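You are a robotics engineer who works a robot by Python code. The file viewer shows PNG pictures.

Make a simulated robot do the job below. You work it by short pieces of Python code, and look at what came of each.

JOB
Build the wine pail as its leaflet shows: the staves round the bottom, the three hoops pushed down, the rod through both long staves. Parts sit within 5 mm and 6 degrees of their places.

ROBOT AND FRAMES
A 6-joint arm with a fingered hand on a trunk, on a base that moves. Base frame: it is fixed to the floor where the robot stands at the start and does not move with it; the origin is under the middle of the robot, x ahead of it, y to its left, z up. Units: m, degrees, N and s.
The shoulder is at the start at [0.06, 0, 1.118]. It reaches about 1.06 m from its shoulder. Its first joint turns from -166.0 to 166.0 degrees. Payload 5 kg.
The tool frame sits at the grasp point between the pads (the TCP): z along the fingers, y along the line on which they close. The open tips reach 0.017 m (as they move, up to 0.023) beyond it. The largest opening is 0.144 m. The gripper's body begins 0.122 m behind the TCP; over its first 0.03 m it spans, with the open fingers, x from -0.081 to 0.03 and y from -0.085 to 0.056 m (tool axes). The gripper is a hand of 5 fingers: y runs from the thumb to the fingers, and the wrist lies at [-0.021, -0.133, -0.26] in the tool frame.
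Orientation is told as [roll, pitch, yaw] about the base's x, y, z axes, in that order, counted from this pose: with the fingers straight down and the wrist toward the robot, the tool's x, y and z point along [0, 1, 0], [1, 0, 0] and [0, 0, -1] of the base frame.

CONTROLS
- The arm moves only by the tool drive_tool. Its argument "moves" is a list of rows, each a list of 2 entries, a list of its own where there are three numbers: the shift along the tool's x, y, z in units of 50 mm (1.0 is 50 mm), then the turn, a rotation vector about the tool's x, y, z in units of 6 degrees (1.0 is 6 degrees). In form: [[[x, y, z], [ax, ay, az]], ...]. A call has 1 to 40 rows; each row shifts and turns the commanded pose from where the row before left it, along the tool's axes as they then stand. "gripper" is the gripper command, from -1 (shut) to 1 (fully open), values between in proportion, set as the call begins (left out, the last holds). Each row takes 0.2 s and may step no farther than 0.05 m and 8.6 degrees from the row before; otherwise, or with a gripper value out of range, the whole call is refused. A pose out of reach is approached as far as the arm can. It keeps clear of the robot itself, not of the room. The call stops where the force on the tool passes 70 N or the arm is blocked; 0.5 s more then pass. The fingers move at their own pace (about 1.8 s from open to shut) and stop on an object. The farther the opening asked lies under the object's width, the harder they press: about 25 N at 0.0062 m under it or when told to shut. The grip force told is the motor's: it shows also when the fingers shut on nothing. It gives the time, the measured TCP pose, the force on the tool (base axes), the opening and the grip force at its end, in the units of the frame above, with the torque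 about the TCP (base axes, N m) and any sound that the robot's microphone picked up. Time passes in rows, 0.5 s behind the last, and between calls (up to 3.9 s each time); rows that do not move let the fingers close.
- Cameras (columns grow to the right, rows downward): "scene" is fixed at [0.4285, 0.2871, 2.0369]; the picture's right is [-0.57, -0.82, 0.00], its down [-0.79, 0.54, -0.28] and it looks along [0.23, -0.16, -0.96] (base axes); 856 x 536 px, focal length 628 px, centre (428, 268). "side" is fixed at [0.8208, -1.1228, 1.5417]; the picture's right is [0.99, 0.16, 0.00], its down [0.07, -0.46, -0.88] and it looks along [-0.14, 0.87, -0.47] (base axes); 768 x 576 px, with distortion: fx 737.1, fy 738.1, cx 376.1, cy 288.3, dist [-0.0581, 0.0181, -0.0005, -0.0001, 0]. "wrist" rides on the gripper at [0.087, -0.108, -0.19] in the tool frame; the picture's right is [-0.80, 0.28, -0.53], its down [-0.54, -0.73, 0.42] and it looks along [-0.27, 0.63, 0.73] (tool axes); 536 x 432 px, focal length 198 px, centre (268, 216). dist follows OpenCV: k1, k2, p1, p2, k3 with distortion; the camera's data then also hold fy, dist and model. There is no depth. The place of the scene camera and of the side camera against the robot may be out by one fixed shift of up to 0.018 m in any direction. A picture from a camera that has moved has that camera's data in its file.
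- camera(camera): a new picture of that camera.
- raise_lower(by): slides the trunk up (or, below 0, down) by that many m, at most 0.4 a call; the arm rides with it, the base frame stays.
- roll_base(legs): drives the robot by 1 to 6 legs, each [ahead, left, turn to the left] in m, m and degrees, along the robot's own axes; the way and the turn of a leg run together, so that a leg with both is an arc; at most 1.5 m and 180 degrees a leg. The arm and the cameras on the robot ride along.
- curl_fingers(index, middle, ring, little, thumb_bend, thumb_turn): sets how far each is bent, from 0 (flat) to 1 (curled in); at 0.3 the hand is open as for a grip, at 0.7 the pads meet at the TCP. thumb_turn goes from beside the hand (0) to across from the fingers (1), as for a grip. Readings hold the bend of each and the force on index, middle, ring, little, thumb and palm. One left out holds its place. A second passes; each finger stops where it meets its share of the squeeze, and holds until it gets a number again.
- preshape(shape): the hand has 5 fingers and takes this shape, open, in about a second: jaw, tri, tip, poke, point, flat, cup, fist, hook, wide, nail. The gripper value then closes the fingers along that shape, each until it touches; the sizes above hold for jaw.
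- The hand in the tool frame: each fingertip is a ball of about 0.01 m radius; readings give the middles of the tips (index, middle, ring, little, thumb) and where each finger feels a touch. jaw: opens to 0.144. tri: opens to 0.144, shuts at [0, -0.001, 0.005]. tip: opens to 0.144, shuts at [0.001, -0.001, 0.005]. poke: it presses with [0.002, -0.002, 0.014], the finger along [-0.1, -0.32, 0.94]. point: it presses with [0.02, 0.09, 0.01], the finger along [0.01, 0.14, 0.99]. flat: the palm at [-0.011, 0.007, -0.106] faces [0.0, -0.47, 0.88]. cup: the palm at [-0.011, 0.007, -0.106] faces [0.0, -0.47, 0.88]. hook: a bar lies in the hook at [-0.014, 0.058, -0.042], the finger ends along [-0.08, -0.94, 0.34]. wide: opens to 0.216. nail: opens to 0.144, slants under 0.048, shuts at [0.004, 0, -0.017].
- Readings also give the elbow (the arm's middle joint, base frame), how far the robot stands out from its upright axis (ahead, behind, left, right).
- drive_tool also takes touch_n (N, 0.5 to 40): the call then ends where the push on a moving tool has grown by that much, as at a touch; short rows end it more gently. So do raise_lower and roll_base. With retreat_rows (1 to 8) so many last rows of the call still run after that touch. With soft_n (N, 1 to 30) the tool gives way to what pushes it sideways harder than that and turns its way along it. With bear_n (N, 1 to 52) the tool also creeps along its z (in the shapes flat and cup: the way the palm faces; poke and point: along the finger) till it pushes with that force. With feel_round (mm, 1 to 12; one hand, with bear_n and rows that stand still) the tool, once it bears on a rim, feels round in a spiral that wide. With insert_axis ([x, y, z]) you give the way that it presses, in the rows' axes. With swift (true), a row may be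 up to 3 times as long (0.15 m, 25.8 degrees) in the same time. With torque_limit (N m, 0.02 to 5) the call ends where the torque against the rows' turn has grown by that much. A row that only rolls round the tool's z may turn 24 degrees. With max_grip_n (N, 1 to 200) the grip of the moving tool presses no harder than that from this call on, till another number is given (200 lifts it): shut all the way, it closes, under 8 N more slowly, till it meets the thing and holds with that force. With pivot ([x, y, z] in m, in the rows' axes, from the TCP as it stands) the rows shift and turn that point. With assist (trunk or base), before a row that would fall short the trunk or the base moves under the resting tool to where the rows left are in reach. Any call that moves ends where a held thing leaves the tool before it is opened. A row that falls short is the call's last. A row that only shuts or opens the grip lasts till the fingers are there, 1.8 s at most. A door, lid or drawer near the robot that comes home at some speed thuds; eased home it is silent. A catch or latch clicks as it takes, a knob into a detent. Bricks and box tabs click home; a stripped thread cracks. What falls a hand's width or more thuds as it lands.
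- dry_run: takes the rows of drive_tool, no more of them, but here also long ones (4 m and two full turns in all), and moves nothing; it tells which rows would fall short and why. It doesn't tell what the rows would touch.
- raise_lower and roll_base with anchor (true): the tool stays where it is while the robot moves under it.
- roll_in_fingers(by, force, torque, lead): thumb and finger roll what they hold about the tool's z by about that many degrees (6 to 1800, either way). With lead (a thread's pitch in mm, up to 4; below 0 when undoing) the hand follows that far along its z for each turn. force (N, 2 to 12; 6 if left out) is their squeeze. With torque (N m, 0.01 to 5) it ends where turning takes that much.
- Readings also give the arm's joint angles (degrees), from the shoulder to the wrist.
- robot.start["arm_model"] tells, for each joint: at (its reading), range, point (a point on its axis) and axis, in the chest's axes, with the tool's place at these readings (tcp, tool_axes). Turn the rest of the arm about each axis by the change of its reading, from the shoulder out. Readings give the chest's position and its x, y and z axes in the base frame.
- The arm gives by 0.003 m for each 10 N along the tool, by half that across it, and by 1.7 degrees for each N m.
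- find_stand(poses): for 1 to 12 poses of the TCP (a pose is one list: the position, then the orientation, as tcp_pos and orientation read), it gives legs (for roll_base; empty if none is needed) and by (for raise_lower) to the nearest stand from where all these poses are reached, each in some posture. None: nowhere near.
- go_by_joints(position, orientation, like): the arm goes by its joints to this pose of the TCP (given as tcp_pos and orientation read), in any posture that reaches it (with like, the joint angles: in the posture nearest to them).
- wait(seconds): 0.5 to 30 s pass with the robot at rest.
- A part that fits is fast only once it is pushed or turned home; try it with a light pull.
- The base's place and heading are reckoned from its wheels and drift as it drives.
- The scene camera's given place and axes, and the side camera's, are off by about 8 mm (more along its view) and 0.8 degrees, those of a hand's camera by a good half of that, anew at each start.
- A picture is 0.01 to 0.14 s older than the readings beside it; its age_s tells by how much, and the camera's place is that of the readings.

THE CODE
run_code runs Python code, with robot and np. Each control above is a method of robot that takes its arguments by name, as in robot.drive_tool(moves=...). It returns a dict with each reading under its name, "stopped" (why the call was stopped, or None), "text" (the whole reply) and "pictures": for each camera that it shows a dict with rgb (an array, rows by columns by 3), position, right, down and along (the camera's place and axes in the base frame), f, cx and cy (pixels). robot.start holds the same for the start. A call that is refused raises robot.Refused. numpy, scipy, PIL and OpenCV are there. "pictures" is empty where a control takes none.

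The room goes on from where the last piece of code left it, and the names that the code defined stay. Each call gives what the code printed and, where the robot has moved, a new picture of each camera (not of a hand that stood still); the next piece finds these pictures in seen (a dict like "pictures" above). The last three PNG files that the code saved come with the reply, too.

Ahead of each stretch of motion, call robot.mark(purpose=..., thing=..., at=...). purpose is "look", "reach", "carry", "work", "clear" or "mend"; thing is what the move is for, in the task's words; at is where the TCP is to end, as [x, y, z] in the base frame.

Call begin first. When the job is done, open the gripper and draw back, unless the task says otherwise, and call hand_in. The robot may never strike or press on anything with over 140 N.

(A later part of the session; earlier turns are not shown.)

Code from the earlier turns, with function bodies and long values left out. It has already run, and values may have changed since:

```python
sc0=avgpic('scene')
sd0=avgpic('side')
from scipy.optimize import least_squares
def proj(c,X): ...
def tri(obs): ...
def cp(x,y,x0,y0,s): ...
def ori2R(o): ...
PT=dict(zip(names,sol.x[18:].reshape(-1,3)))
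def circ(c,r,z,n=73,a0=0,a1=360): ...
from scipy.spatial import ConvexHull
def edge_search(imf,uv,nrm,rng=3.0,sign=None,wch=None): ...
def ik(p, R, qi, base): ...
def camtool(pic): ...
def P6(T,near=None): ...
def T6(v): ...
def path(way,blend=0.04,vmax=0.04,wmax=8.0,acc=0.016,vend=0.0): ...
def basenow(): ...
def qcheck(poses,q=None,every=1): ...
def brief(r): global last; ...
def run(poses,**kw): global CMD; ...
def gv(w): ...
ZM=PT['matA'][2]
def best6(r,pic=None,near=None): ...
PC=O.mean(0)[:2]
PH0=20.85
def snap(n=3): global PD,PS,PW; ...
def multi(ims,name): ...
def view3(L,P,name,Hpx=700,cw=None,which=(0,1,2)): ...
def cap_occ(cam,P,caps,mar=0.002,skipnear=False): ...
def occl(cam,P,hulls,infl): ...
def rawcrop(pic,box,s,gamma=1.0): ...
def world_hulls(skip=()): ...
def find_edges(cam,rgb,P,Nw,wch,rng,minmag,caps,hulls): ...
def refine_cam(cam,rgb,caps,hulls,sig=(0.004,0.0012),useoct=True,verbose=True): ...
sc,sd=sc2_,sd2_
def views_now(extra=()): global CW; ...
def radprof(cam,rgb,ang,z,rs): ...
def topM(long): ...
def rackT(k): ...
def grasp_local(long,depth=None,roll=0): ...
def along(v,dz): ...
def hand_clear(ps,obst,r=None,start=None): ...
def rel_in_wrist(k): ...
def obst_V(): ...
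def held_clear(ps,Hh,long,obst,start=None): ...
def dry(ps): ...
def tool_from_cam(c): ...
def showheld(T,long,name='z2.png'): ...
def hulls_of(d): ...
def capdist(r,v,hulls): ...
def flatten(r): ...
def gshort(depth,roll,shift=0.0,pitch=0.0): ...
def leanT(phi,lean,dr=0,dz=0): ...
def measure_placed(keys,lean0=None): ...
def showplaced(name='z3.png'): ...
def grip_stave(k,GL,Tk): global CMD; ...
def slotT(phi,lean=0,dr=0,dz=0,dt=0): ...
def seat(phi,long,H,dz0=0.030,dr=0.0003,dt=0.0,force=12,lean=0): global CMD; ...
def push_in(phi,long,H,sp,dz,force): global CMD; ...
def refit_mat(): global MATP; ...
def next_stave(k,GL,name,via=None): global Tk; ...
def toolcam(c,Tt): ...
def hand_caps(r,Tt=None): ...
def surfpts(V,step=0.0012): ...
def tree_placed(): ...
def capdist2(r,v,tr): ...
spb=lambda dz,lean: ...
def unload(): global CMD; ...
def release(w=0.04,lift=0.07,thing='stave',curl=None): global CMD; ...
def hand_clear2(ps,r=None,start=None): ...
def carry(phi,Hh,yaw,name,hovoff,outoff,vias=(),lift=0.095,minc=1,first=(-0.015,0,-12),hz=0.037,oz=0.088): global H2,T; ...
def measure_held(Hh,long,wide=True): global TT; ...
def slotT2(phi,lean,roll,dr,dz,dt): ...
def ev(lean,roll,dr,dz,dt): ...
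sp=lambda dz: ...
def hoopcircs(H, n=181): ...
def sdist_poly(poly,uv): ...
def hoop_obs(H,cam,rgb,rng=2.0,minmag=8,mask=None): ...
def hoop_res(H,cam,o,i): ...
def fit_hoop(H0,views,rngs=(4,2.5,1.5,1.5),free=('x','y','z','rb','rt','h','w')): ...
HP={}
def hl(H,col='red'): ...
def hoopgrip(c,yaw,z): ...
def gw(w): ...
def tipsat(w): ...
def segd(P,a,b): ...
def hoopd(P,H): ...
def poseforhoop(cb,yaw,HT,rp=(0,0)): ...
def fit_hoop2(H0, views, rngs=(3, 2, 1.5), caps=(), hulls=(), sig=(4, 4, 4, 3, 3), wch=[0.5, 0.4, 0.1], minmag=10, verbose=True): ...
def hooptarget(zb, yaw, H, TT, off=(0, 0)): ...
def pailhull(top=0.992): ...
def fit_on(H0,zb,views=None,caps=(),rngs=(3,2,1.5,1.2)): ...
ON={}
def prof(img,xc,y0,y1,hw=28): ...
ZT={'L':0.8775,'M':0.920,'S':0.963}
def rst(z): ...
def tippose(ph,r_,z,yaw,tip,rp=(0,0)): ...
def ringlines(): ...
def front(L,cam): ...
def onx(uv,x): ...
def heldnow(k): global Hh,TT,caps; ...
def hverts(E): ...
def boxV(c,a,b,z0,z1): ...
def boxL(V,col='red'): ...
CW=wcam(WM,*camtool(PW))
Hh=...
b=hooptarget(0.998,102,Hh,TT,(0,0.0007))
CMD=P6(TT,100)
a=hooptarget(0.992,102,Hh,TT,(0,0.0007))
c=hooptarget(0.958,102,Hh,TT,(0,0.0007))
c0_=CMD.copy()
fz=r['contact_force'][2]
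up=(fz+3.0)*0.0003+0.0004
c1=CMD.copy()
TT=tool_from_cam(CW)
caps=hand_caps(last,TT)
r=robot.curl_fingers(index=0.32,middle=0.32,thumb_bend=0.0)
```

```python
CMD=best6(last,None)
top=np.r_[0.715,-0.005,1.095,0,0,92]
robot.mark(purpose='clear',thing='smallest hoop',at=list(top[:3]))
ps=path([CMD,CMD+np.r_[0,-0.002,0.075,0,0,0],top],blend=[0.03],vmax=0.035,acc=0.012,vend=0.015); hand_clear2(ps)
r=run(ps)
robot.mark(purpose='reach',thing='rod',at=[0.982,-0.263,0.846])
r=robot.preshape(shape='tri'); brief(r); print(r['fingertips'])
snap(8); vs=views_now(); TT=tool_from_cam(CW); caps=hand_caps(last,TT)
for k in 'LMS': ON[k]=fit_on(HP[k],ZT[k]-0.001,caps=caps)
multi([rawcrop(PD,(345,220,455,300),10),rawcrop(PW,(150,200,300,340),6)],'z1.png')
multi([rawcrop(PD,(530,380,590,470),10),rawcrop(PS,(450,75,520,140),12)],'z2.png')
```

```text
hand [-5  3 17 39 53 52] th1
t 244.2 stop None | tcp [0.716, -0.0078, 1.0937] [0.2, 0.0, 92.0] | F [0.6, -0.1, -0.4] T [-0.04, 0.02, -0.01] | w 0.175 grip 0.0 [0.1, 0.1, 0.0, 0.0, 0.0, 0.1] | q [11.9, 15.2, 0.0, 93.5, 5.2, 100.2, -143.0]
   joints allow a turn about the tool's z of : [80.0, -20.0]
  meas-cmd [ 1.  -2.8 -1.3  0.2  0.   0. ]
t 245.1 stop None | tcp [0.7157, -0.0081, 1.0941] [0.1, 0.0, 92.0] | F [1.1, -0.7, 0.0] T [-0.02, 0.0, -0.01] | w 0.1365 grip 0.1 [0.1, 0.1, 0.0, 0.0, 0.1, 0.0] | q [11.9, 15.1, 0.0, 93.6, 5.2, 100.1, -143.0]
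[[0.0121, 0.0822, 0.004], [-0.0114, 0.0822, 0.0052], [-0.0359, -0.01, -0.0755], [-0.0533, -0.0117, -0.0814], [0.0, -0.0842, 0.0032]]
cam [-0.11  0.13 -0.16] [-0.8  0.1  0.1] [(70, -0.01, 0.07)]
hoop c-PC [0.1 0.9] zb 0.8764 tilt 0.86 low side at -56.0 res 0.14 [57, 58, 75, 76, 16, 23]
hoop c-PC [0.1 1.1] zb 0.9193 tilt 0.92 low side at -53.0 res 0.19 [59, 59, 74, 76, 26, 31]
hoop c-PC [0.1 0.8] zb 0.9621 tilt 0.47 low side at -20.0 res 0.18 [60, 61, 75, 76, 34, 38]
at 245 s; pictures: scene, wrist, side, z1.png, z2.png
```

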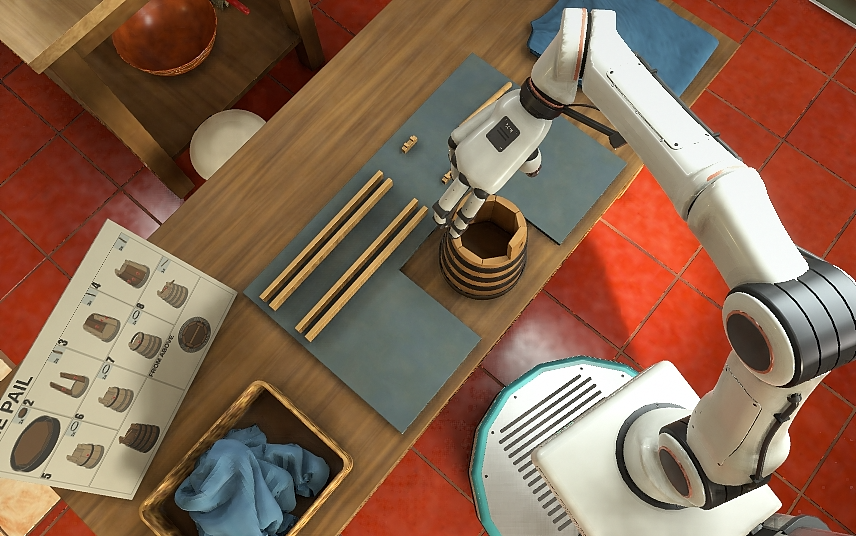

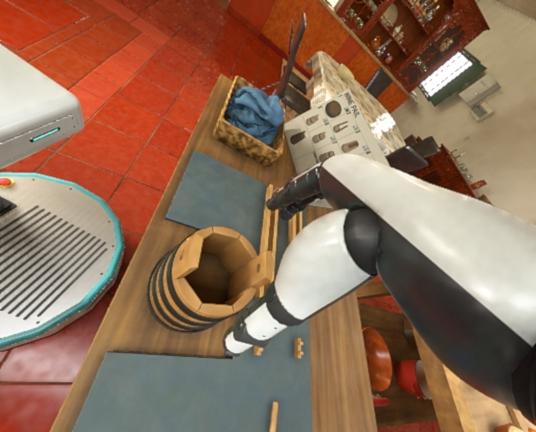

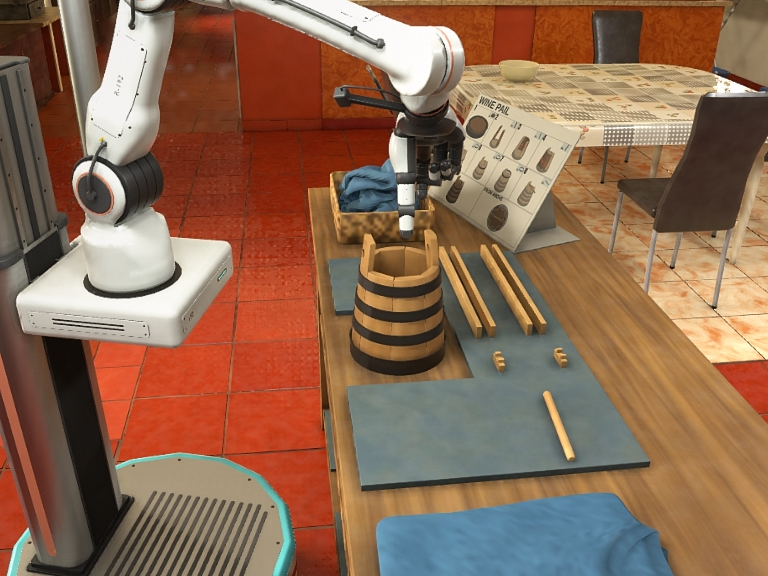

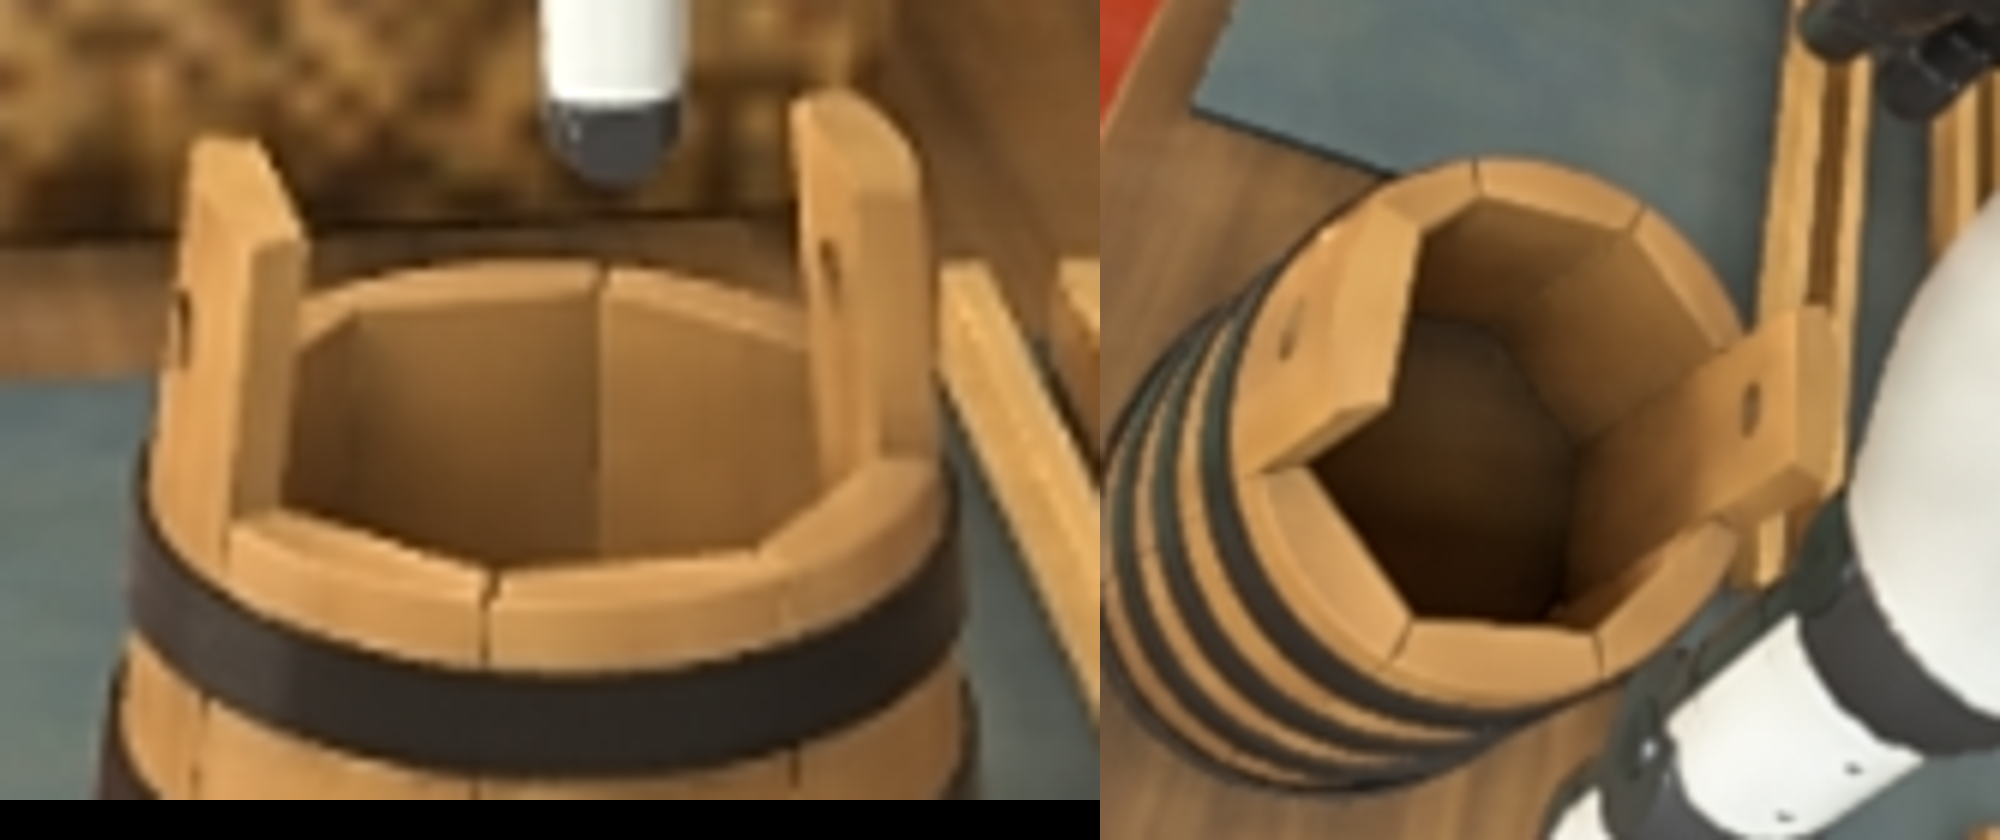

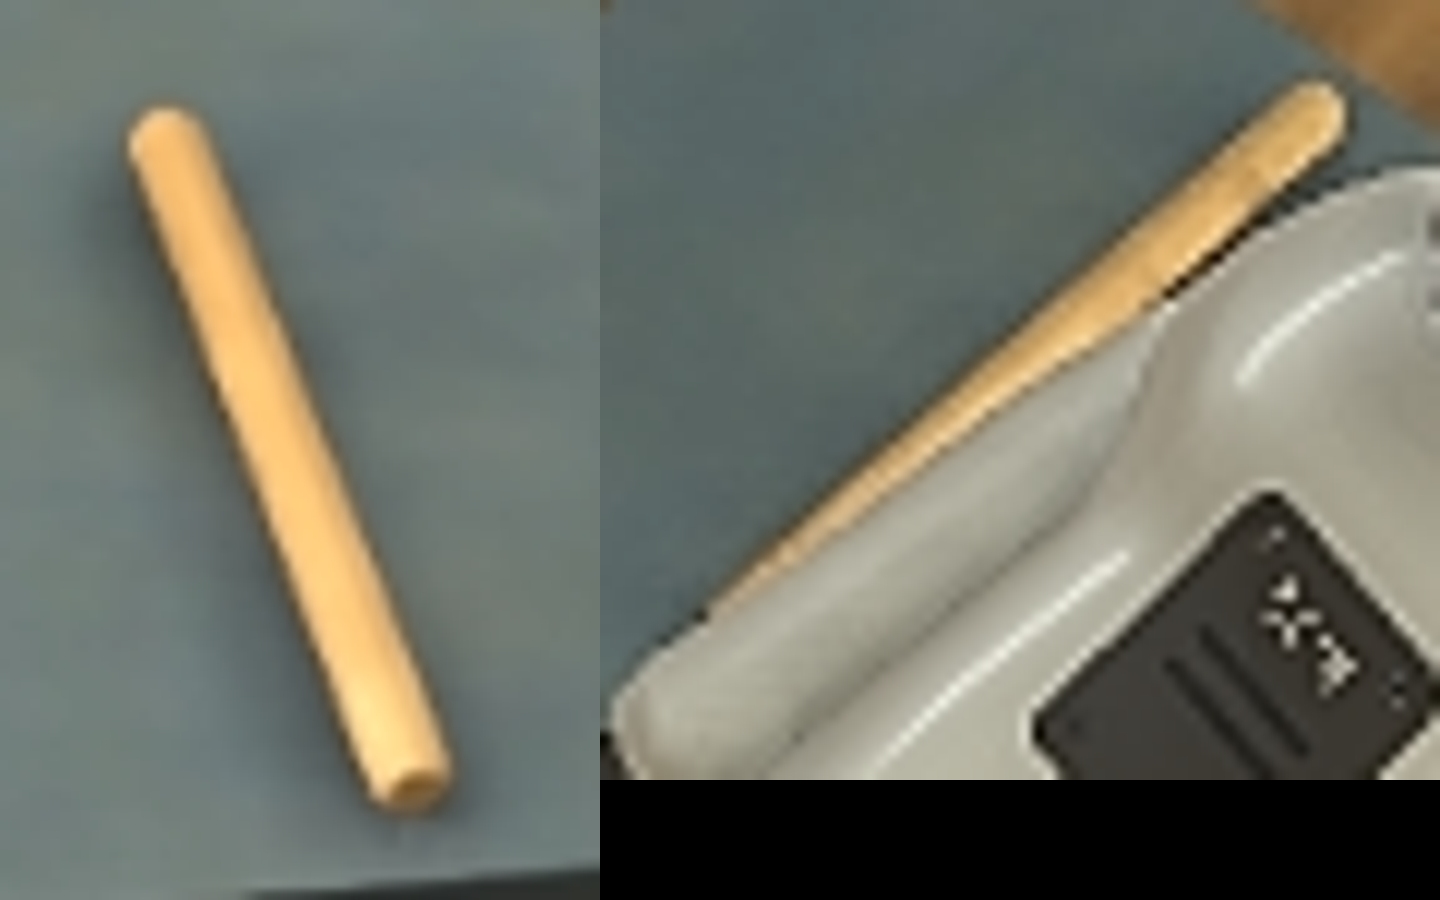

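```python
RODM=dict(L=0.160,r=0.006,ch=0.0028,cl=0.004)
def rodpts(c,d,m=None,n=24):
    m=m or RODM; d=d/np.linalg.norm(d); e1=np.cross(d,[0,0,1]); e1/=np.linalg.norm(e1); e2=np.cross(e1,d); a=np.linspace(0,2*np.pi,n,endpoint=False); u=np.outer(np.cos(a),e1)+np.outer(np.sin(a),e2); h=m['L']/2
    return np.concatenate([c+d*s+u*q for s,q in((-h,m['r']-m['ch']),(-h+m['cl'],m['r']),(h-m['cl'],m['r']),(h,m['r']-m['ch']))])
def dirv(az,el): az,el=np.radians([az,el]); return np.array([np.cos(az)*np.cos(el),np.sin(az)*np.cos(el),np.sin(el)])
def rodsil(c,d,cam,m=None,step=1.0):
    P=rodpts(c,d,m); uv=proj(cam,P); h=ConvexHull(uv).vertices; Q=[];N=[]
    for i,j in zip(h,np.roll(h,-1)):
        t=uv[j]-uv[i]; l=np.linalg.norm(t); k=max(1,int(l/step)); n=np.array([t[1],-t[0]])/l
        for s in (np.arange(k)+0.5)/k: Q.append(P[i]*(1-s)+P[j]*s); N.append(n)
    return np.array(Q),np.array(N)
def fit_rod(c0,az,el,views,sig,caps=(),hulls=(),rngs=(3,2,1.5),shape=False,wch=[1,0.3,-0.6],minmag=15,verbose=True):
    sig=np.array(list(sig)+([3,1,1,2] if shape else []),float)
    def mk(x):
        m=dict(RODM)
        if shape:
            for k,v in zip(('L','r','ch','cl'),x[5:]): m[k]+=v*1e-3
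        d0=dirv(az,el); e1=np.cross([0,0,1],d0); e1/=np.linalg.norm(e1)
        return c0+(d0*x[0]+e1*x[1]+np.array([0,0,x[2]]))*1e-3,dirv(az+x[3],el+x[4]),m
    x=np.zeros(len(sig))
    for rg in rngs:
        c,d,m=mk(x); O=[]
        for cam,rgb in views:
            Q,N=rodsil(c,d,cam,m); uv=proj(cam,Q); ok=(uv[:,0]>6)&(uv[:,1]>6)&(uv[:,0]<rgb.shape[1]-6)&(uv[:,1]<rgb.shape[0]-6)
            if len(caps): ok&=~cap_occ(cam,Q,caps,0.004)
            if len(hulls): ok&=~occl(cam,Q,list(hulls),0.001)
            if ok.sum()<3: continue
            off,mag=edge_search(rgb.astype(float),uv[ok],N[ok],rg,-1,wch); O.append((cam,(uv[ok]+off[:,None]*N[ok])[mag>minmag]))
        def f(x):
            P=rodpts(*mk(x)); return np.concatenate([sdist_poly(proj(cam,P),u)[0] for cam,u in O if len(u)]+[0.5*x/sig])
        s=least_squares(f,x,loss='soft_l1',f_scale=0.25); x=s.x
    c,d,m=mk(x)
    if verbose: print('rod c',c.round(4),'az,el',round(az+x[3],2),round(el+x[4],2),{k:round(v*1000,1) for k,v in m.items()} if shape else '','res',np.median(abs(s.fun)).round(2),[len(u) for _,u in O])
    return c,d,m
def rodL(c,d,col='red'):
    P=rodpts(c,d); return [(np.r_[P[i*24:i*24+24],P[i*24:i*24+1]],col) for i in range(4)]
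rc,rd,m=fit_rod((np.array(PT['rodA'])+np.array(PT['rodB']))/2,100.6,0,[(sc,sc0['rgb']),(sd,PD['rgb']),(sd,sd0['rgb'])],(4,3,2,2,0.1),shape=True)
RODM.update(m)
# holes
def darkc(pic,uv0,rad=(3,6),plot=False):
    im=pic['rgb'].astype(float)[...,0]; u,v=int(uv0[0]),int(uv0[1]); a=im[v-rad[1]:v+rad[1]+1,u-rad[0]:u+rad[0]+1]; bg=np.percentile(a,65); w=np.maximum(bg-a-0.25*(bg-a.min()),0)
    yy,xx=np.mgrid[v-rad[1]:v+rad[1]+1,u-rad[0]:u+rad[0]+1]; return np.array([(w*xx).sum(),(w*yy).sum()])/w.sum()+0.5
print(darkc(PD,cp(182,325,345,220,10),(1,6)),darkc(PD,cp(830,275,345,220,10),(2,6)),darkc(PW,cp(192,335,150,200,6),(4,7)),darkc(PW,cp(652,410,150,200,6),(4,7)))
rawcrop(PS,(500,225,535,265),20).save('z2.png')
```

```text
rod c [ 0.9702 -0.2006  0.8388] az,el 100.31 -0.29 {'L': np.float64(159.1), 'r': np.float64(5.9), 'ch': np.float64(4.6), 'cl': np.float64(4.9)} res 0.07 [161, 158, 158]
[363.1446 250.8705] [428.0906 246.9272] [180.992  255.8559] [258.4132 268.058 ]
at 245 s; pictures: z2.png
```

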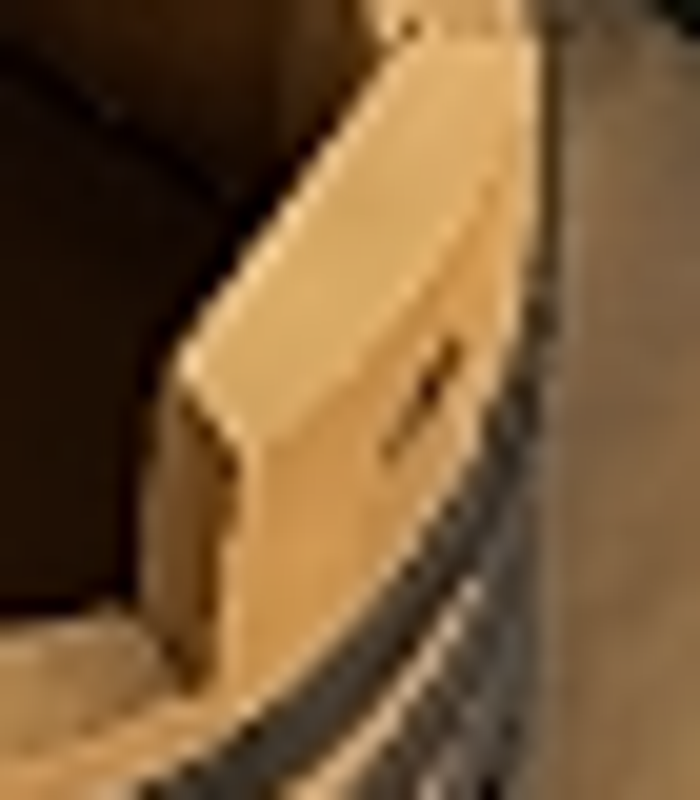

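View /workdir/runs/start0/z2.png

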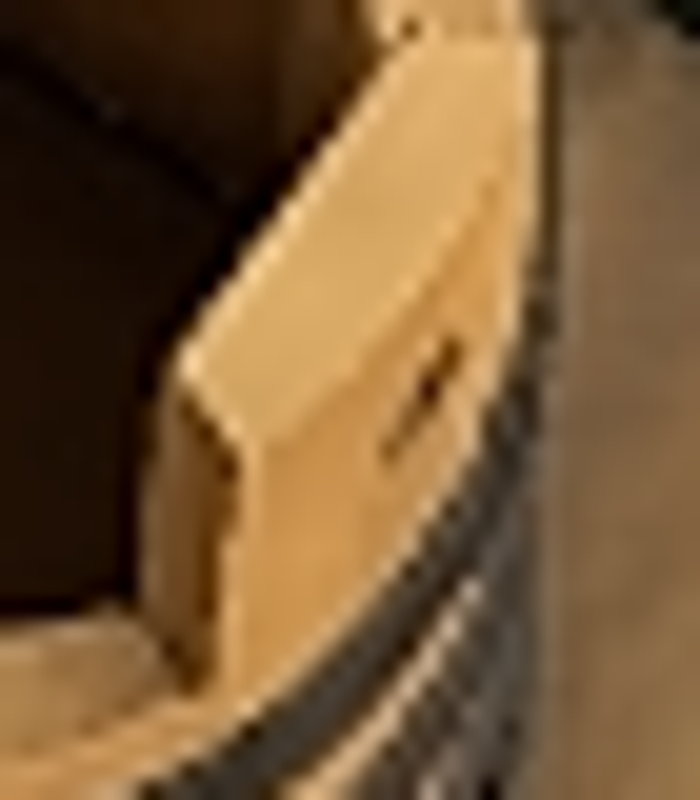

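```python
RODM.update(L=0.159,r=0.006,ch=0.003,cl=0.0035)
hn,e=tri([(sd,np.array([363.2,252.6])),(CW,np.array([182,255.8])),(sc,np.array([521.1,245.1]))]); print(hn.round(4),e)
hf,e=tri([(sd,np.array([428,247.7])),(CW,np.array([258.7,268.3]))]); print(hf.round(4),e)
A_=dirv(PH0,0); N_=dirv(PH0+90,0); PC3=np.r_[PC[:2],0]
def ax(P): P=np.array(P)-PC3; return np.round([P@A_*1000,P@N_*1000,P[2]*1000],1)
print(ax(hn),ax(hf),np.degrees(np.arctan2(*(hf-hn)[[1,0]])))
WPAIL=(PW,CW)
rodc=np.r_[rc[:2],ZM+0.006]; rodaz=100.3
def rodgrip(c,az,z,xe=-0.0165,yo=-0.0015):
    R=ori2R([0,0,az-90]); p=np.r_[c[:2],z]-R@np.array([xe+RODM['L']/2,yo,0]); return np.r_[p,0,0,az-90]
gR=rodgrip(rodc,rodaz,ZM+0.018); hov=gR+np.r_[0,0,0.03,0,0,0]; print(gR.round(4))
CMD=best6(last,PW)
ps=path([CMD,np.r_[0.88,-0.15,1.08,0,0,50],np.r_[gR[:2],0.96,0,0,15],hov],blend=[0.1,0.06]); print(len(ps)); Q=qcheck(np.r_[ps,[gR]]); print(Q[-1].round()); hand_clear2(ps)
pre=np.r_[hn-A_*0.155+[0,0,0.009],0,0,PH0-90]; print(pre.round(3))
for mid in ([0.88,-0.27,1.05,0,0,-10],[0.88,-0.27,1.0,0,0,-20]):
    p2=path([gR,gR+np.r_[0,0,0.05,0,0,0],np.array(mid),np.r_[0.56,-0.2,1.04,0,0,-62],pre],blend=[0.03,0.1,0.08]); Q2=qcheck(p2,Q[-1]); print(len(p2),Q2[-1].round())
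Q3=qcheck(np.array([pre+np.r_[A_*s,0,0,0] for s in np.linspace(0,0.135,8)]),Q2[-1]); print(Q3.round())
```

```text
[ 0.6394 -0.0231  1.016 ] [array([0.1, 0.3]), array([-0.8, -0.9]), array([-0.3, -0.8])]
[0.7449 0.0175 1.0156] [array([ 0.4, -0.2]), array([-0.4, -0. ])]
[ -63.1   -0.3 1016. ] [  50.     0.1 1015.6] 21.046823170457287
[ 0.9829 -0.2623  0.8475  0.      0.     10.3   ]
15
q min [  13.   16.    0.   61.    6.   39. -142.] max [ 24.  57.   0.  92.  27. 100. -69.] maxstep [2. 4. 0. 4. 3. 6. 7.] err 0.0
[ 24.  57.   0.  63.  27.  39. -71.]
hand [ 46  40  37  47  75 112 153 193 209 226 235 224 205 192 188] ix1
[  0.495  -0.078   1.025   0.      0.    -69.15 ]
q min [-18. -35.   0.  63. -63.  29. -70.] max [ 24.  56.   0. 151.  26.  80.  81.] maxstep [ 9.  7.  0.  7. 10.  9. 15.] err 0.0
20 [-18. -35.   0. 151. -63.  80.  81.]
q min [-18. -35.   0.  63. -63.  26. -70.] max [ 24.  56.   0. 151.  26.  80.  81.] maxstep [ 9.  7.  0.  9. 11.  9. 16.] err 0.0
19 [-18. -35.   0. 151. -63.  80.  81.]
q min [-19. -35.   0. 131. -63.  75.  81.] max [-18.  -9.   0. 151. -63.  80.  89.] maxstep [0. 4. 0. 3. 0. 2. 2.] err 0.0
[[-18. -35.   0. 151. -63.  80.  81.]
 [-18. -30.   0. 148. -63.  79.  83.]
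 [-19. -26.   0. 146. -63.  78.  85.]
 [-19. -23.   0. 143. -63.  77.  86.]
 [-19. -19.   0. 140. -63.  76.  87.]
 [-19. -15.   0. 137. -63.  75.  88.]
 [-19. -12.   0. 134. -63.  75.  89.]
 [-19.  -9.   0. 131. -63.  75.  89.]]
at 245 s; pictures: none, as the robot has not moved
```

```python
HZ=1.0158; HC=np.r_[PC[:2],HZ]
pre=np.r_[HC+A_*(0.064+0.155)+[0,0,0.009],0,0,PH0+90]; print(pre.round(3))
p2=path([gR,gR+np.r_[0,0,0.06,0,0,0],np.r_[0.98,-0.12,1.02,0,0,45],np.r_[0.94,0.07,1.03,0,0,100],pre],blend=[0.03,0.1,0.05]); Q2=qcheck(p2,Q[-1]); print(len(p2),Q2[-1].round())
Q3=qcheck(np.array([pre-np.r_[A_*s,0,0,0] for s in np.linspace(0,0.135,6)]),Q2[-1]); print(Q3.round())
for v in p2:
    R,p=T6(v); t=p+R@np.array([0.143,0,0.009]); print(np.round([np.linalg.norm(t[:2]-PC[:2]),t[2]],3),end='')
```

```text
[  0.903   0.078   1.025   0.      0.    110.85 ]
q min [   1.   49.    0.   12.  -16.   40. -156.] max [ 24.  71.   0.  63.  26. 138. -69.] maxstep [ 2.  9.  0. 17.  7. 14.  9.] err 5.1
17 [   1.   68.    0.   17.  -15.  136. -156.]
q min [   1.   33.    0.   17.  -15.  107. -157.] max [   5.   68.    0.   77.   -1.  136. -154.] maxstep [ 1. 13.  0. 24.  7. 14.  2.] err 0.0
[[   1.   68.    0.   17.  -15.  136. -156.]
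 [   2.   55.    0.   41.   -8.  122. -154.]
 [   2.   48.    0.   53.   -5.  116. -154.]
 [   3.   42.    0.   62.   -3.  112. -155.]
 [   4.   38.    0.   70.   -2.  109. -156.]
 [   5.   33.    0.   77.   -1.  107. -157.]]
[0.286 0.848][0.286 0.872][0.274 0.907][0.249 0.932][0.225 0.956][0.204 0.977][0.184 0.993][0.166 1.005][0.15  1.012][0.136 1.015][0.125 1.016][0.117 1.018][0.112 1.019][0.107 1.02 ][0.094 1.018][0.081 1.017][0.076 1.016]
at 245 s; pictures: none, as the robot has not moved
```

```python
print(basenow())
def qcheck2(poses,q,dz):
    b=np.array(basenow(),float).copy(); b[2]+=dz; Q=[];E=[]
    for v in poses:
        R,p=T6(v); q,e=ik(p,R,q,b); Q.append(q);E.append(e)
    Q=np.array(Q); print('q min',Q.min(0).round(0),'max',Q.max(0).round(0),'maxstep',abs(np.diff(Q,axis=0)).max(0).round(0),'err',round(max(E),1)); return Q
pre=np.r_[HC-A_*(0.064+0.152)+[0,0,0.009],0,0,PH0-90]
for dz in (-0.10,-0.15,-0.18):
    print(dz); Qa=qcheck2([hov,gR],Q[-1],dz); print(Qa[-1].round())
    p2=path([gR,gR+np.r_[0,0,0.05,0,0,0],np.array([0.88,-0.27,1.03,0,0,-12]),np.r_[0.54,-0.19,1.035,0,0,-62],pre],blend=[0.03,0.1,0.08]); Q2=qcheck2(p2,Qa[-1],dz); print(Q2[-1].round())
    Q3=qcheck2(np.array([pre+np.r_[A_*s,0,0,0] for s in np.linspace(0,0.135,5)]),Q2[-1],dz)
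```

```text
[0.1623, -0.0299, 0.0, 1.1167]
-0.1
q min [ 24.  54.   0.  63.  24.  39. -71.] max [ 24.  57.   0.  63.  27.  42. -69.] maxstep [0. 2. 0. 0. 3. 2. 2.] err 0.0
[ 24.  57.   0.  63.  27.  39. -71.]
q min [-18. -35.   0.  63. -63.  27. -70.] max [ 24.  56.   0. 151.  26.  80.  82.] maxstep [10.  7.  0.  8. 10. 10. 15.] err 0.0
[-18. -34.   0. 151. -63.  80.  82.]
q min [-19. -34.   0. 131. -63.  75.  82.] max [-18.  -9.   0. 151. -63.  80.  89.] maxstep [0. 7. 0. 5. 0. 2. 3.] err 0.0
-0.15
q min [ 24.  54.   0.  63.  24.  39. -71.] max [ 24.  57.   0.  63.  27.  42. -69.] maxstep [0. 2. 0. 0. 3. 2. 2.] err 0.0
[ 24.  57.   0.  63.  27.  39. -71.]
q min [-18. -35.   0.  63. -63.  27. -70.] max [ 24.  56.   0. 151.  26.  80.  82.] maxstep [10.  7.  0.  8. 10. 10. 15.] err 0.0
[-18. -34.   0. 151. -63.  80.  82.]
q min [-19. -34.   0. 131. -63.  75.  82.] max [-18.  -8.   0. 151. -63.  80.  89.] maxstep [0. 7. 0. 5. 0. 2. 3.] err 0.0
-0.18
q min [ 24.  54.   0.  63.  24.  39. -71.] max [ 24.  57.   0.  63.  27.  42. -69.] maxstep [0. 2. 0. 0. 3. 2. 2.] err 0.0
[ 24.  57.   0.  63.  27.  39. -71.]
q min [-18. -35.   0.  63. -63.  27. -70.] max [ 24.  56.   0. 151.  26.  80.  82.] maxstep [10.  7.  0.  8. 10. 10. 15.] err 0.0
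[-18. -34.   0. 151. -63.  80.  82.]
q min [-19. -34.   0. 131. -63.  75.  82.] max [-18.  -8.   0. 151. -63.  80.  89.] maxstep [0. 7. 0. 5. 0. 2. 3.] err 0.0
at 245 s; pictures: none, as the robot has not moved
```

```python
def qcheck2(poses,q,dz):
    b=np.array(basenow(),float).copy(); b[3]+=dz; Q=[];E=[]
    for v in poses:
        R,p=T6(v); q,e=ik(p,R,q,b); Q.append(q);E.append(e)
    Q=np.array(Q); print('q min',Q.min(0).round(0),'max',Q.max(0).round(0),'maxstep',abs(np.diff(Q,axis=0)).max(0).round(0),'err',round(max(E),1)); return Q
for dz in (-0.10,-0.15,-0.18):
    print(dz); Qa=qcheck2([hov,gR],Q[-1],dz); print(Qa[-1].round())
    p2=path([gR,gR+np.r_[0,0,0.05,0,0,0],np.array([0.86,-0.27,1.03,0,0,-12]),np.r_[0.54,-0.19,1.035,0,0,-62],pre],blend=[0.03,0.1,0.08]); Q2=qcheck2(p2,Qa[-1],dz); print(Q2[-1].round())
    Q3=qcheck2(np.array([pre+np.r_[A_*s,0,0,0] for s in np.linspace(0,0.135,5)]),Q2[-1],dz)
```

```text
-0.1
q min [ 24.  48.   0.  59.  15.  48. -65.] max [ 24.  50.   0.  61.  18.  52. -63.] maxstep [0. 2. 0. 2. 3. 3. 1.] err 0.0
[ 24.  50.   0.  61.  18.  48. -65.]
q min [-18. -39.   0.  60. -67.  43. -64.] max [ 25.  49.   0. 139.  17.  97.  65.] maxstep [10.  7.  0.  7.  7. 10. 11.] err 0.0
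[-18. -39.   0. 139. -67.  97.  65.]
q min [-19. -39.   0. 122. -67.  90.  65.] max [-18. -14.   0. 139. -65.  97.  73.] maxstep [0. 7. 0. 5. 1. 3. 3.] err 0.0
-0.15
q min [ 24.  46.   0.  56.  11.  54. -63.] max [ 24.  47.   0.  58.  14.  58. -62.] maxstep [0. 1. 0. 3. 3. 4. 1.] err 0.0
[ 24.  47.   0.  58.  14.  54. -63.]
q min [-18. -39.   0.  56. -70.  51. -62.] max [ 25.  47.   0. 132.  13. 104.  57.] maxstep [10.  7.  0.  7.  7. 10. 10.] err 0.0
[-18. -39.   0. 132. -70. 104.  57.]
q min [-19. -39.   0. 116. -70.  97.  57.] max [-18. -16.   0. 132. -67. 104.  65.] maxstep [0. 6. 0. 5. 1. 3. 3.] err 0.0
-0.18
q min [ 24.  46.   0.  52.   8.  58. -62.] max [ 24.  46.   0.  56.  11.  62. -61.] maxstep [0. 1. 0. 3. 3. 4. 1.] err 0.0
[ 24.  46.   0.  56.  11.  58. -62.]
q min [-18. -39.   0.  52. -72.  56. -61.] max [ 25.  46.   0. 128.  10. 109.  52.] maxstep [10.  7.  0.  7.  7. 10.  9.] err 0.0
[-18. -39.   0. 128. -72. 109.  52.]
q min [-19. -39.   0. 112. -72. 102.  52.] max [-18. -16.   0. 128. -69. 109.  61.] maxstep [0. 6. 0. 5. 1. 3. 3.] err 0.0
at 245 s; pictures: none, as the robot has not moved
```

```python
for pt in (15,22,30):
    R=ori2R([0,pt,PH0+90]); pre=np.r_[HC+A_*(0.064+0.008)-R@np.array([0.143,0,0.009]),0,pt,PH0+90]; print(pt,pre.round(3))
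    p2=path([gR,gR+np.r_[0,0,0.06,0,0,0],np.r_[0.95,-0.11,1.01,0,pt*0.6,50],np.r_[0.915,0.06,1.025,0,pt,100],pre],blend=[0.03,0.1,0.05]); Q2=qcheck2(p2,Q[-1],0); print(len(p2),Q2[-1].round())
    Q3=qcheck2(np.array([pre-np.r_[A_*s,0,0,0] for s in np.linspace(0,0.135,6)]),Q2[-1],0); print(Q3[[0,1,-1]].round())
    print([np.round([np.linalg.norm((T6(v)[1]+T6(v)[0]@np.array([0.143,0,0.009]))[:2]-PC[:2])],3)[0] for v in p2])
```

```text
15 [  0.898   0.078   1.024   0.     15.    110.85 ]
q min [  -5.   50.    0.   38.  -16.   40. -144.] max [ 24.  56.   0.  63.  26. 114. -69.] maxstep [3. 2. 0. 3. 4. 7. 7.] err 0.0
17 [  -5.   54.    0.   39.  -16.  114. -144.]
q min [  -5.   27.    0.   39.  -16.   94. -144.] max [  -1.   54.    0.   84.   -7.  114. -143.] maxstep [ 1.  7.  0. 13.  3.  7.  1.] err 0.0
[[  -5.   54.    0.   39.  -16.  114. -144.]
 [  -4.   46.    0.   52.  -13.  107. -143.]
 [  -1.   27.    0.   84.   -7.   94. -144.]]
[np.float64(0.286), np.float64(0.286), np.float64(0.27), np.float64(0.239), np.float64(0.211), np.float64(0.184), np.float64(0.161), np.float64(0.141), np.float64(0.123), np.float64(0.109), np.float64(0.098), np.float64(0.09), np.float64(0.085), np.float64(0.082), np.float64(0.077), np.float64(0.073), np.float64(0.072)]
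22 [  0.898   0.079   1.024   0.     22.    110.85 ]
q min [  -7.   51.    0.   38.  -20.   40. -139.] max [ 24.  56.   0.  63.  26. 108. -69.] maxstep [3. 2. 0. 3. 4. 8. 6.] err 0.0
17 [  -7.   51.    0.   44.  -20.  108. -139.]
q min [  -7.   25.    0.   44.  -20.   89. -139.] max [  -4.   51.    0.   86.  -11.  108. -137.] maxstep [ 1.  7.  0. 12.  3.  6.  1.] err 0.0
[[  -7.   51.    0.   44.  -20.  108. -139.]
 [  -7.   44.    0.   55.  -17.  102. -138.]
 [  -4.   25.    0.   86.  -11.   89. -137.]]
[np.float64(0.286), np.float64(0.286), np.float64(0.27), np.float64(0.239), np.float64(0.211), np.float64(0.185), np.float64(0.161), np.float64(0.141), np.float64(0.123), np.float64(0.109), np.float64(0.098), np.float64(0.09), np.float64(0.085), np.float64(0.081), np.float64(0.077), np.float64(0.073), np.float64(0.072)]
30 [  0.898   0.08    1.024   0.     30.    110.85 ]
q min [ -11.   48.    0.   35.  -26.   40. -133.] max [ 24.  57.   0.  63.  26. 106. -68.] maxstep [3. 3. 0. 5. 6. 9. 6.] err 0.0
17 [ -11.   48.    0.   48.  -25.  102. -133.]
q min [ -11.   23.    0.   48.  -25.   84. -133.] max [  -8.   48.    0.   88.  -17.  102. -129.] maxstep [ 1.  6.  0. 11.  3.  6.  2.] err 0.0
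[[ -11.   48.    0.   48.  -25.  102. -133.]
 [ -10.   42.    0.   59.  -22.   97. -131.]
 [  -8.   23.    0.   88.  -17.   84. -129.]]
[np.float64(0.286), np.float64(0.286), np.float64(0.269), np.float64(0.239), np.float64(0.211), np.float64(0.185), np.float64(0.162), np.float64(0.142), np.float64(0.124), np.float64(0.109), np.float64(0.098), np.float64(0.09), np.float64(0.084), np.float64(0.081), np.float64(0.077), np.float64(0.073), np.float64(0.072)]
at 245 s; pictures: none, as the robot has not moved
```

```python
gR=rodgrip(rodc,rodaz,ZM+0.017,xe=-0.0185); hov=gR+np.r_[0,0,0.022,0,0,0]
robot.mark(purpose='reach',thing='rod',at=list(gR[:3]))
ps=path([CMD,np.r_[0.88,-0.15,1.08,0,0,50],np.r_[gR[:2],0.95,0,0,14],hov],blend=[0.1,0.06],acc=0.012); print(len(ps))
r=run(ps,gripper=gv(0.030)); print(r['fingertips'])
snap(5); vs=views_now(); TT=tool_from_cam(CW); print(P6(TT,10).round(4),P6(camtool(PW),10).round(4)); caps=hand_caps(last,TT)
_=fit_rod(rodc,rodaz,0,[(sc,PS['rgb']),(sd,PD['rgb'])],(4,3,2,2,0.1),caps)
c2,d2,_=fit_rod(rodc,rodaz,0,[(CW,PW['rgb'])],(4,3,0.2,2,0.1),caps)
c3,d3,_=fit_rod(rodc,rodaz,0,[(sc,PS['rgb']),(sd,PD['rgb']),(CW,PW['rgb'])],(4,3,3,2,0.1),caps)
view3(rodL(c2,d2),np.r_[rodpts(rodc,rd),circ(gR,0.05,ZM),circ(gR,0.05,0.91)],'z1.png',800,CW)
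```

```text
16
t 249.4 stop None | tcp [0.9793, -0.2578, 0.8703] [0.1, -0.1, 10.2] | F [0.3, 0.0, 0.4] T [-0.01, 0.0, -0.03] | w 0.0306 grip 0.0 [0.0, 0.0, 0.1, 0.0, 0.0, 0.0] | q [23.5, 53.7, 0.0, 65.3, 26.2, 39.9, -69.7]
   joints allow a turn about the tool's z of : [20.0, -30.0]
  meas-cmd [-3.3  2.5  1.8  0.1 -0.1 -0.1]
[[0.0118, 0.0258, 0.0052], [-0.0128, 0.0255, 0.0059], [-0.0349, -0.0098, -0.078], [-0.0513, -0.0121, -0.0868], [0.0005, -0.0264, 0.0038]]
cam [-0.04  0.18 -0.12] [-0.3  1.5 -0.6] [(11, -0.07, 0.1)]
[ 0.9784 -0.2589  0.869   0.2445 -0.1696 10.2962] [ 0.9789 -0.2612  0.87    0.0249 -0.2067 10.285 ]
rod c [ 0.9697 -0.1999  0.8399] az,el 100.29 0.02  res 0.15 [154, 79]
rod c [ 0.971  -0.1987  0.8356] az,el 100.29 0.0  res 0.1 [263]
rod c [ 0.9698 -0.1998  0.8386] az,el 100.37 0.01  res 0.13 [154, 78, 264]
at 249 s; pictures: scene, wrist, side
```

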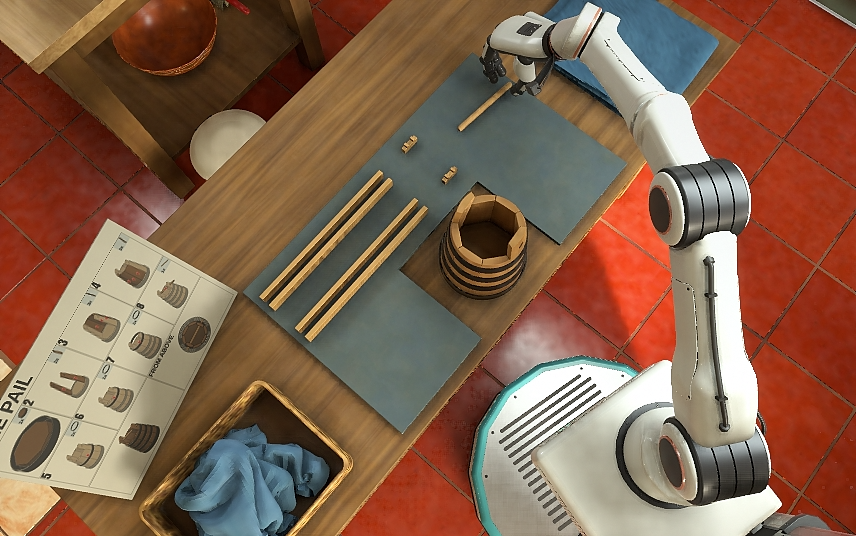

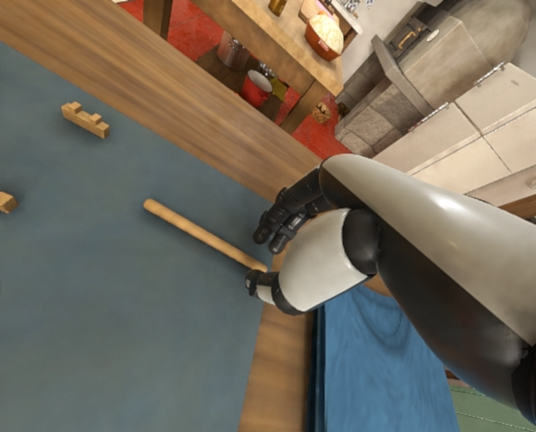

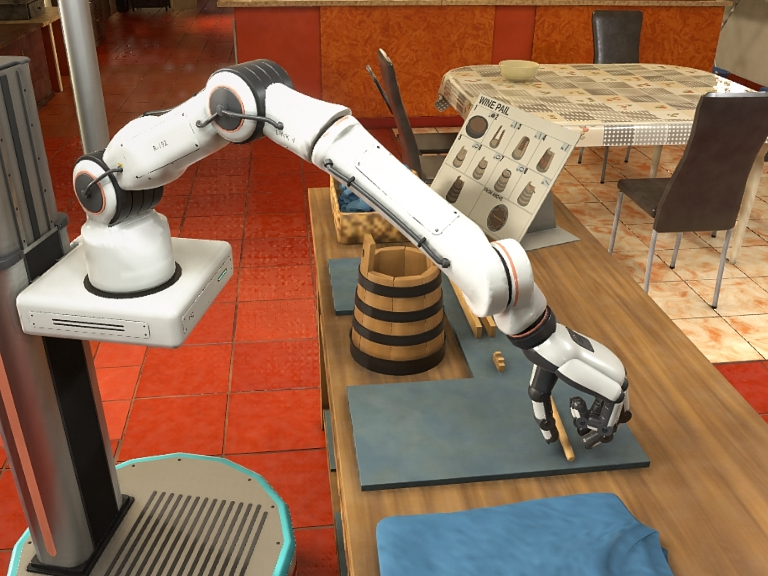

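View /workdir/runs/start0/z1.png

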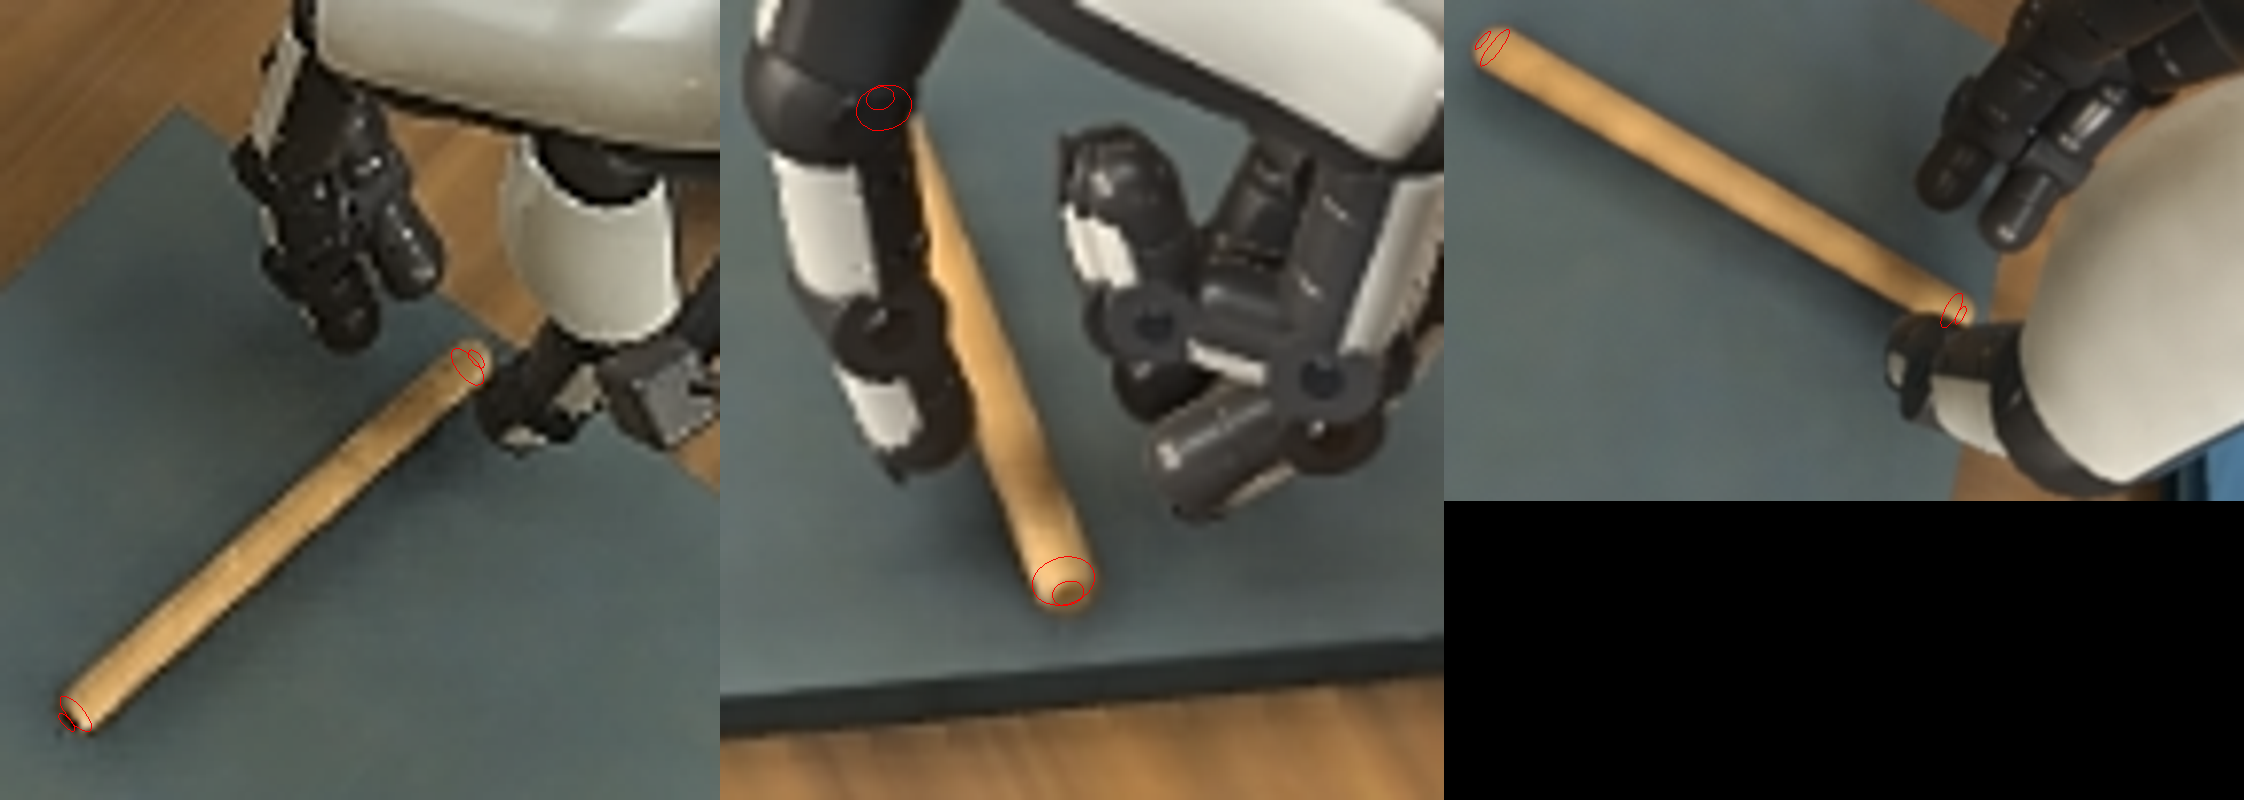

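```python
RODM.update(L=0.160,ch=0.0025,cl=0.003)
CMD=P6(TT,10); rodc=np.array([0.9708,-0.1995,ZM+0.006])
gR=rodgrip(rodc,100.3,ZM+0.013,xe=-0.0188,yo=-0.001); a=gR.copy(); a[2]=ZM+0.024; print(gR.round(4))
r=run(np.r_[path([CMD,a],vmax=0.005,acc=0.005,vend=0.003),path([a,gR],vmax=0.0018,acc=0.002,vend=0.0018)],touch_n=3); print(r['fingertips'])
fz=r['contact_force'][2]; b=CMD+np.r_[0,0,max(0,fz-1)*0.0003,0,0,0]
r=run(np.array([b]*5),gripper=-1); print(r['fingertips'])
snap(3); multi([rawcrop(PD,(520,400,630,480),9,0.7),rawcrop(PW,(140,180,330,320),5,0.7)],'z1.png')
```

```text
[ 0.9827 -0.2595  0.8425  0.      0.     10.3   ]
t 252.0 stop stopped in row 10: the force on the tool changed by as much as was asked; the commanded pose now lies on the row's line, as far along as the tool got | tcp [0.9863, -0.2584, 0.8489] [-0.2, 0.4, 10.2] | F [0.1, -0.1, 1.3] T [-0.03, 0.0, 0.03] | w 0.0303 grip 0.1 [0.3, 0.3, 0.0, 0.0, 0.4, 0.0] | q [23.2, 56.5, 0.0, 63.0, 25.7, 39.3, -69.1]
   touch : [None, [-0.0179, 0.0216, 0.017], None, None, [0.0047, -0.0308, 0.0174]]
   joints allow a turn about the tool's z of : [10.0, -30.0]
   stopped in row 10 : the force on the tool changed by as much as was asked; the commanded pose now lies on the row's line, as far along as the tool got
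[[0.0118, 0.0258, 0.0052], [-0.0128, 0.0255, 0.0059], [-0.0349, -0.0098, -0.078], [-0.0513, -0.0121, -0.0868], [0.0005, -0.0264, 0.0038]]
t 253.5 stop None | tcp [0.9852, -0.2601, 0.85] [-0.2, 0.4, 10.2] | F [-1.7, 0.3, 2.6] T [0.0, -0.02, -0.01] | w 0.0024 grip 4.9 [2.2, 2.7, 0.0, 0.1, 6.1, 0.0] | q [23.2, 56.5, 0.0, 63.0, 25.7, 39.4, -69.2]
   mean force : [-0.22, -0.12, 2.17]
   touch : [[0.0122, 0.0047, 0.0092], [-0.0121, 0.0039, 0.0088], None, None, [0.0002, -0.0057, 0.0097]]
   joints allow a turn about the tool's z of : [10.0, -30.0]
  meas-cmd [-1.1 -1.7  1.   0.   0.   0. ]
[[0.0128, 0.0117, 0.006], [-0.0122, 0.0126, 0.0056], [-0.0348, -0.0096, -0.0811], [-0.0513, -0.0114, -0.0902], [0.0011, -0.0139, 0.005]]
at 253 s; pictures: scene, wrist, side, z1.png
```

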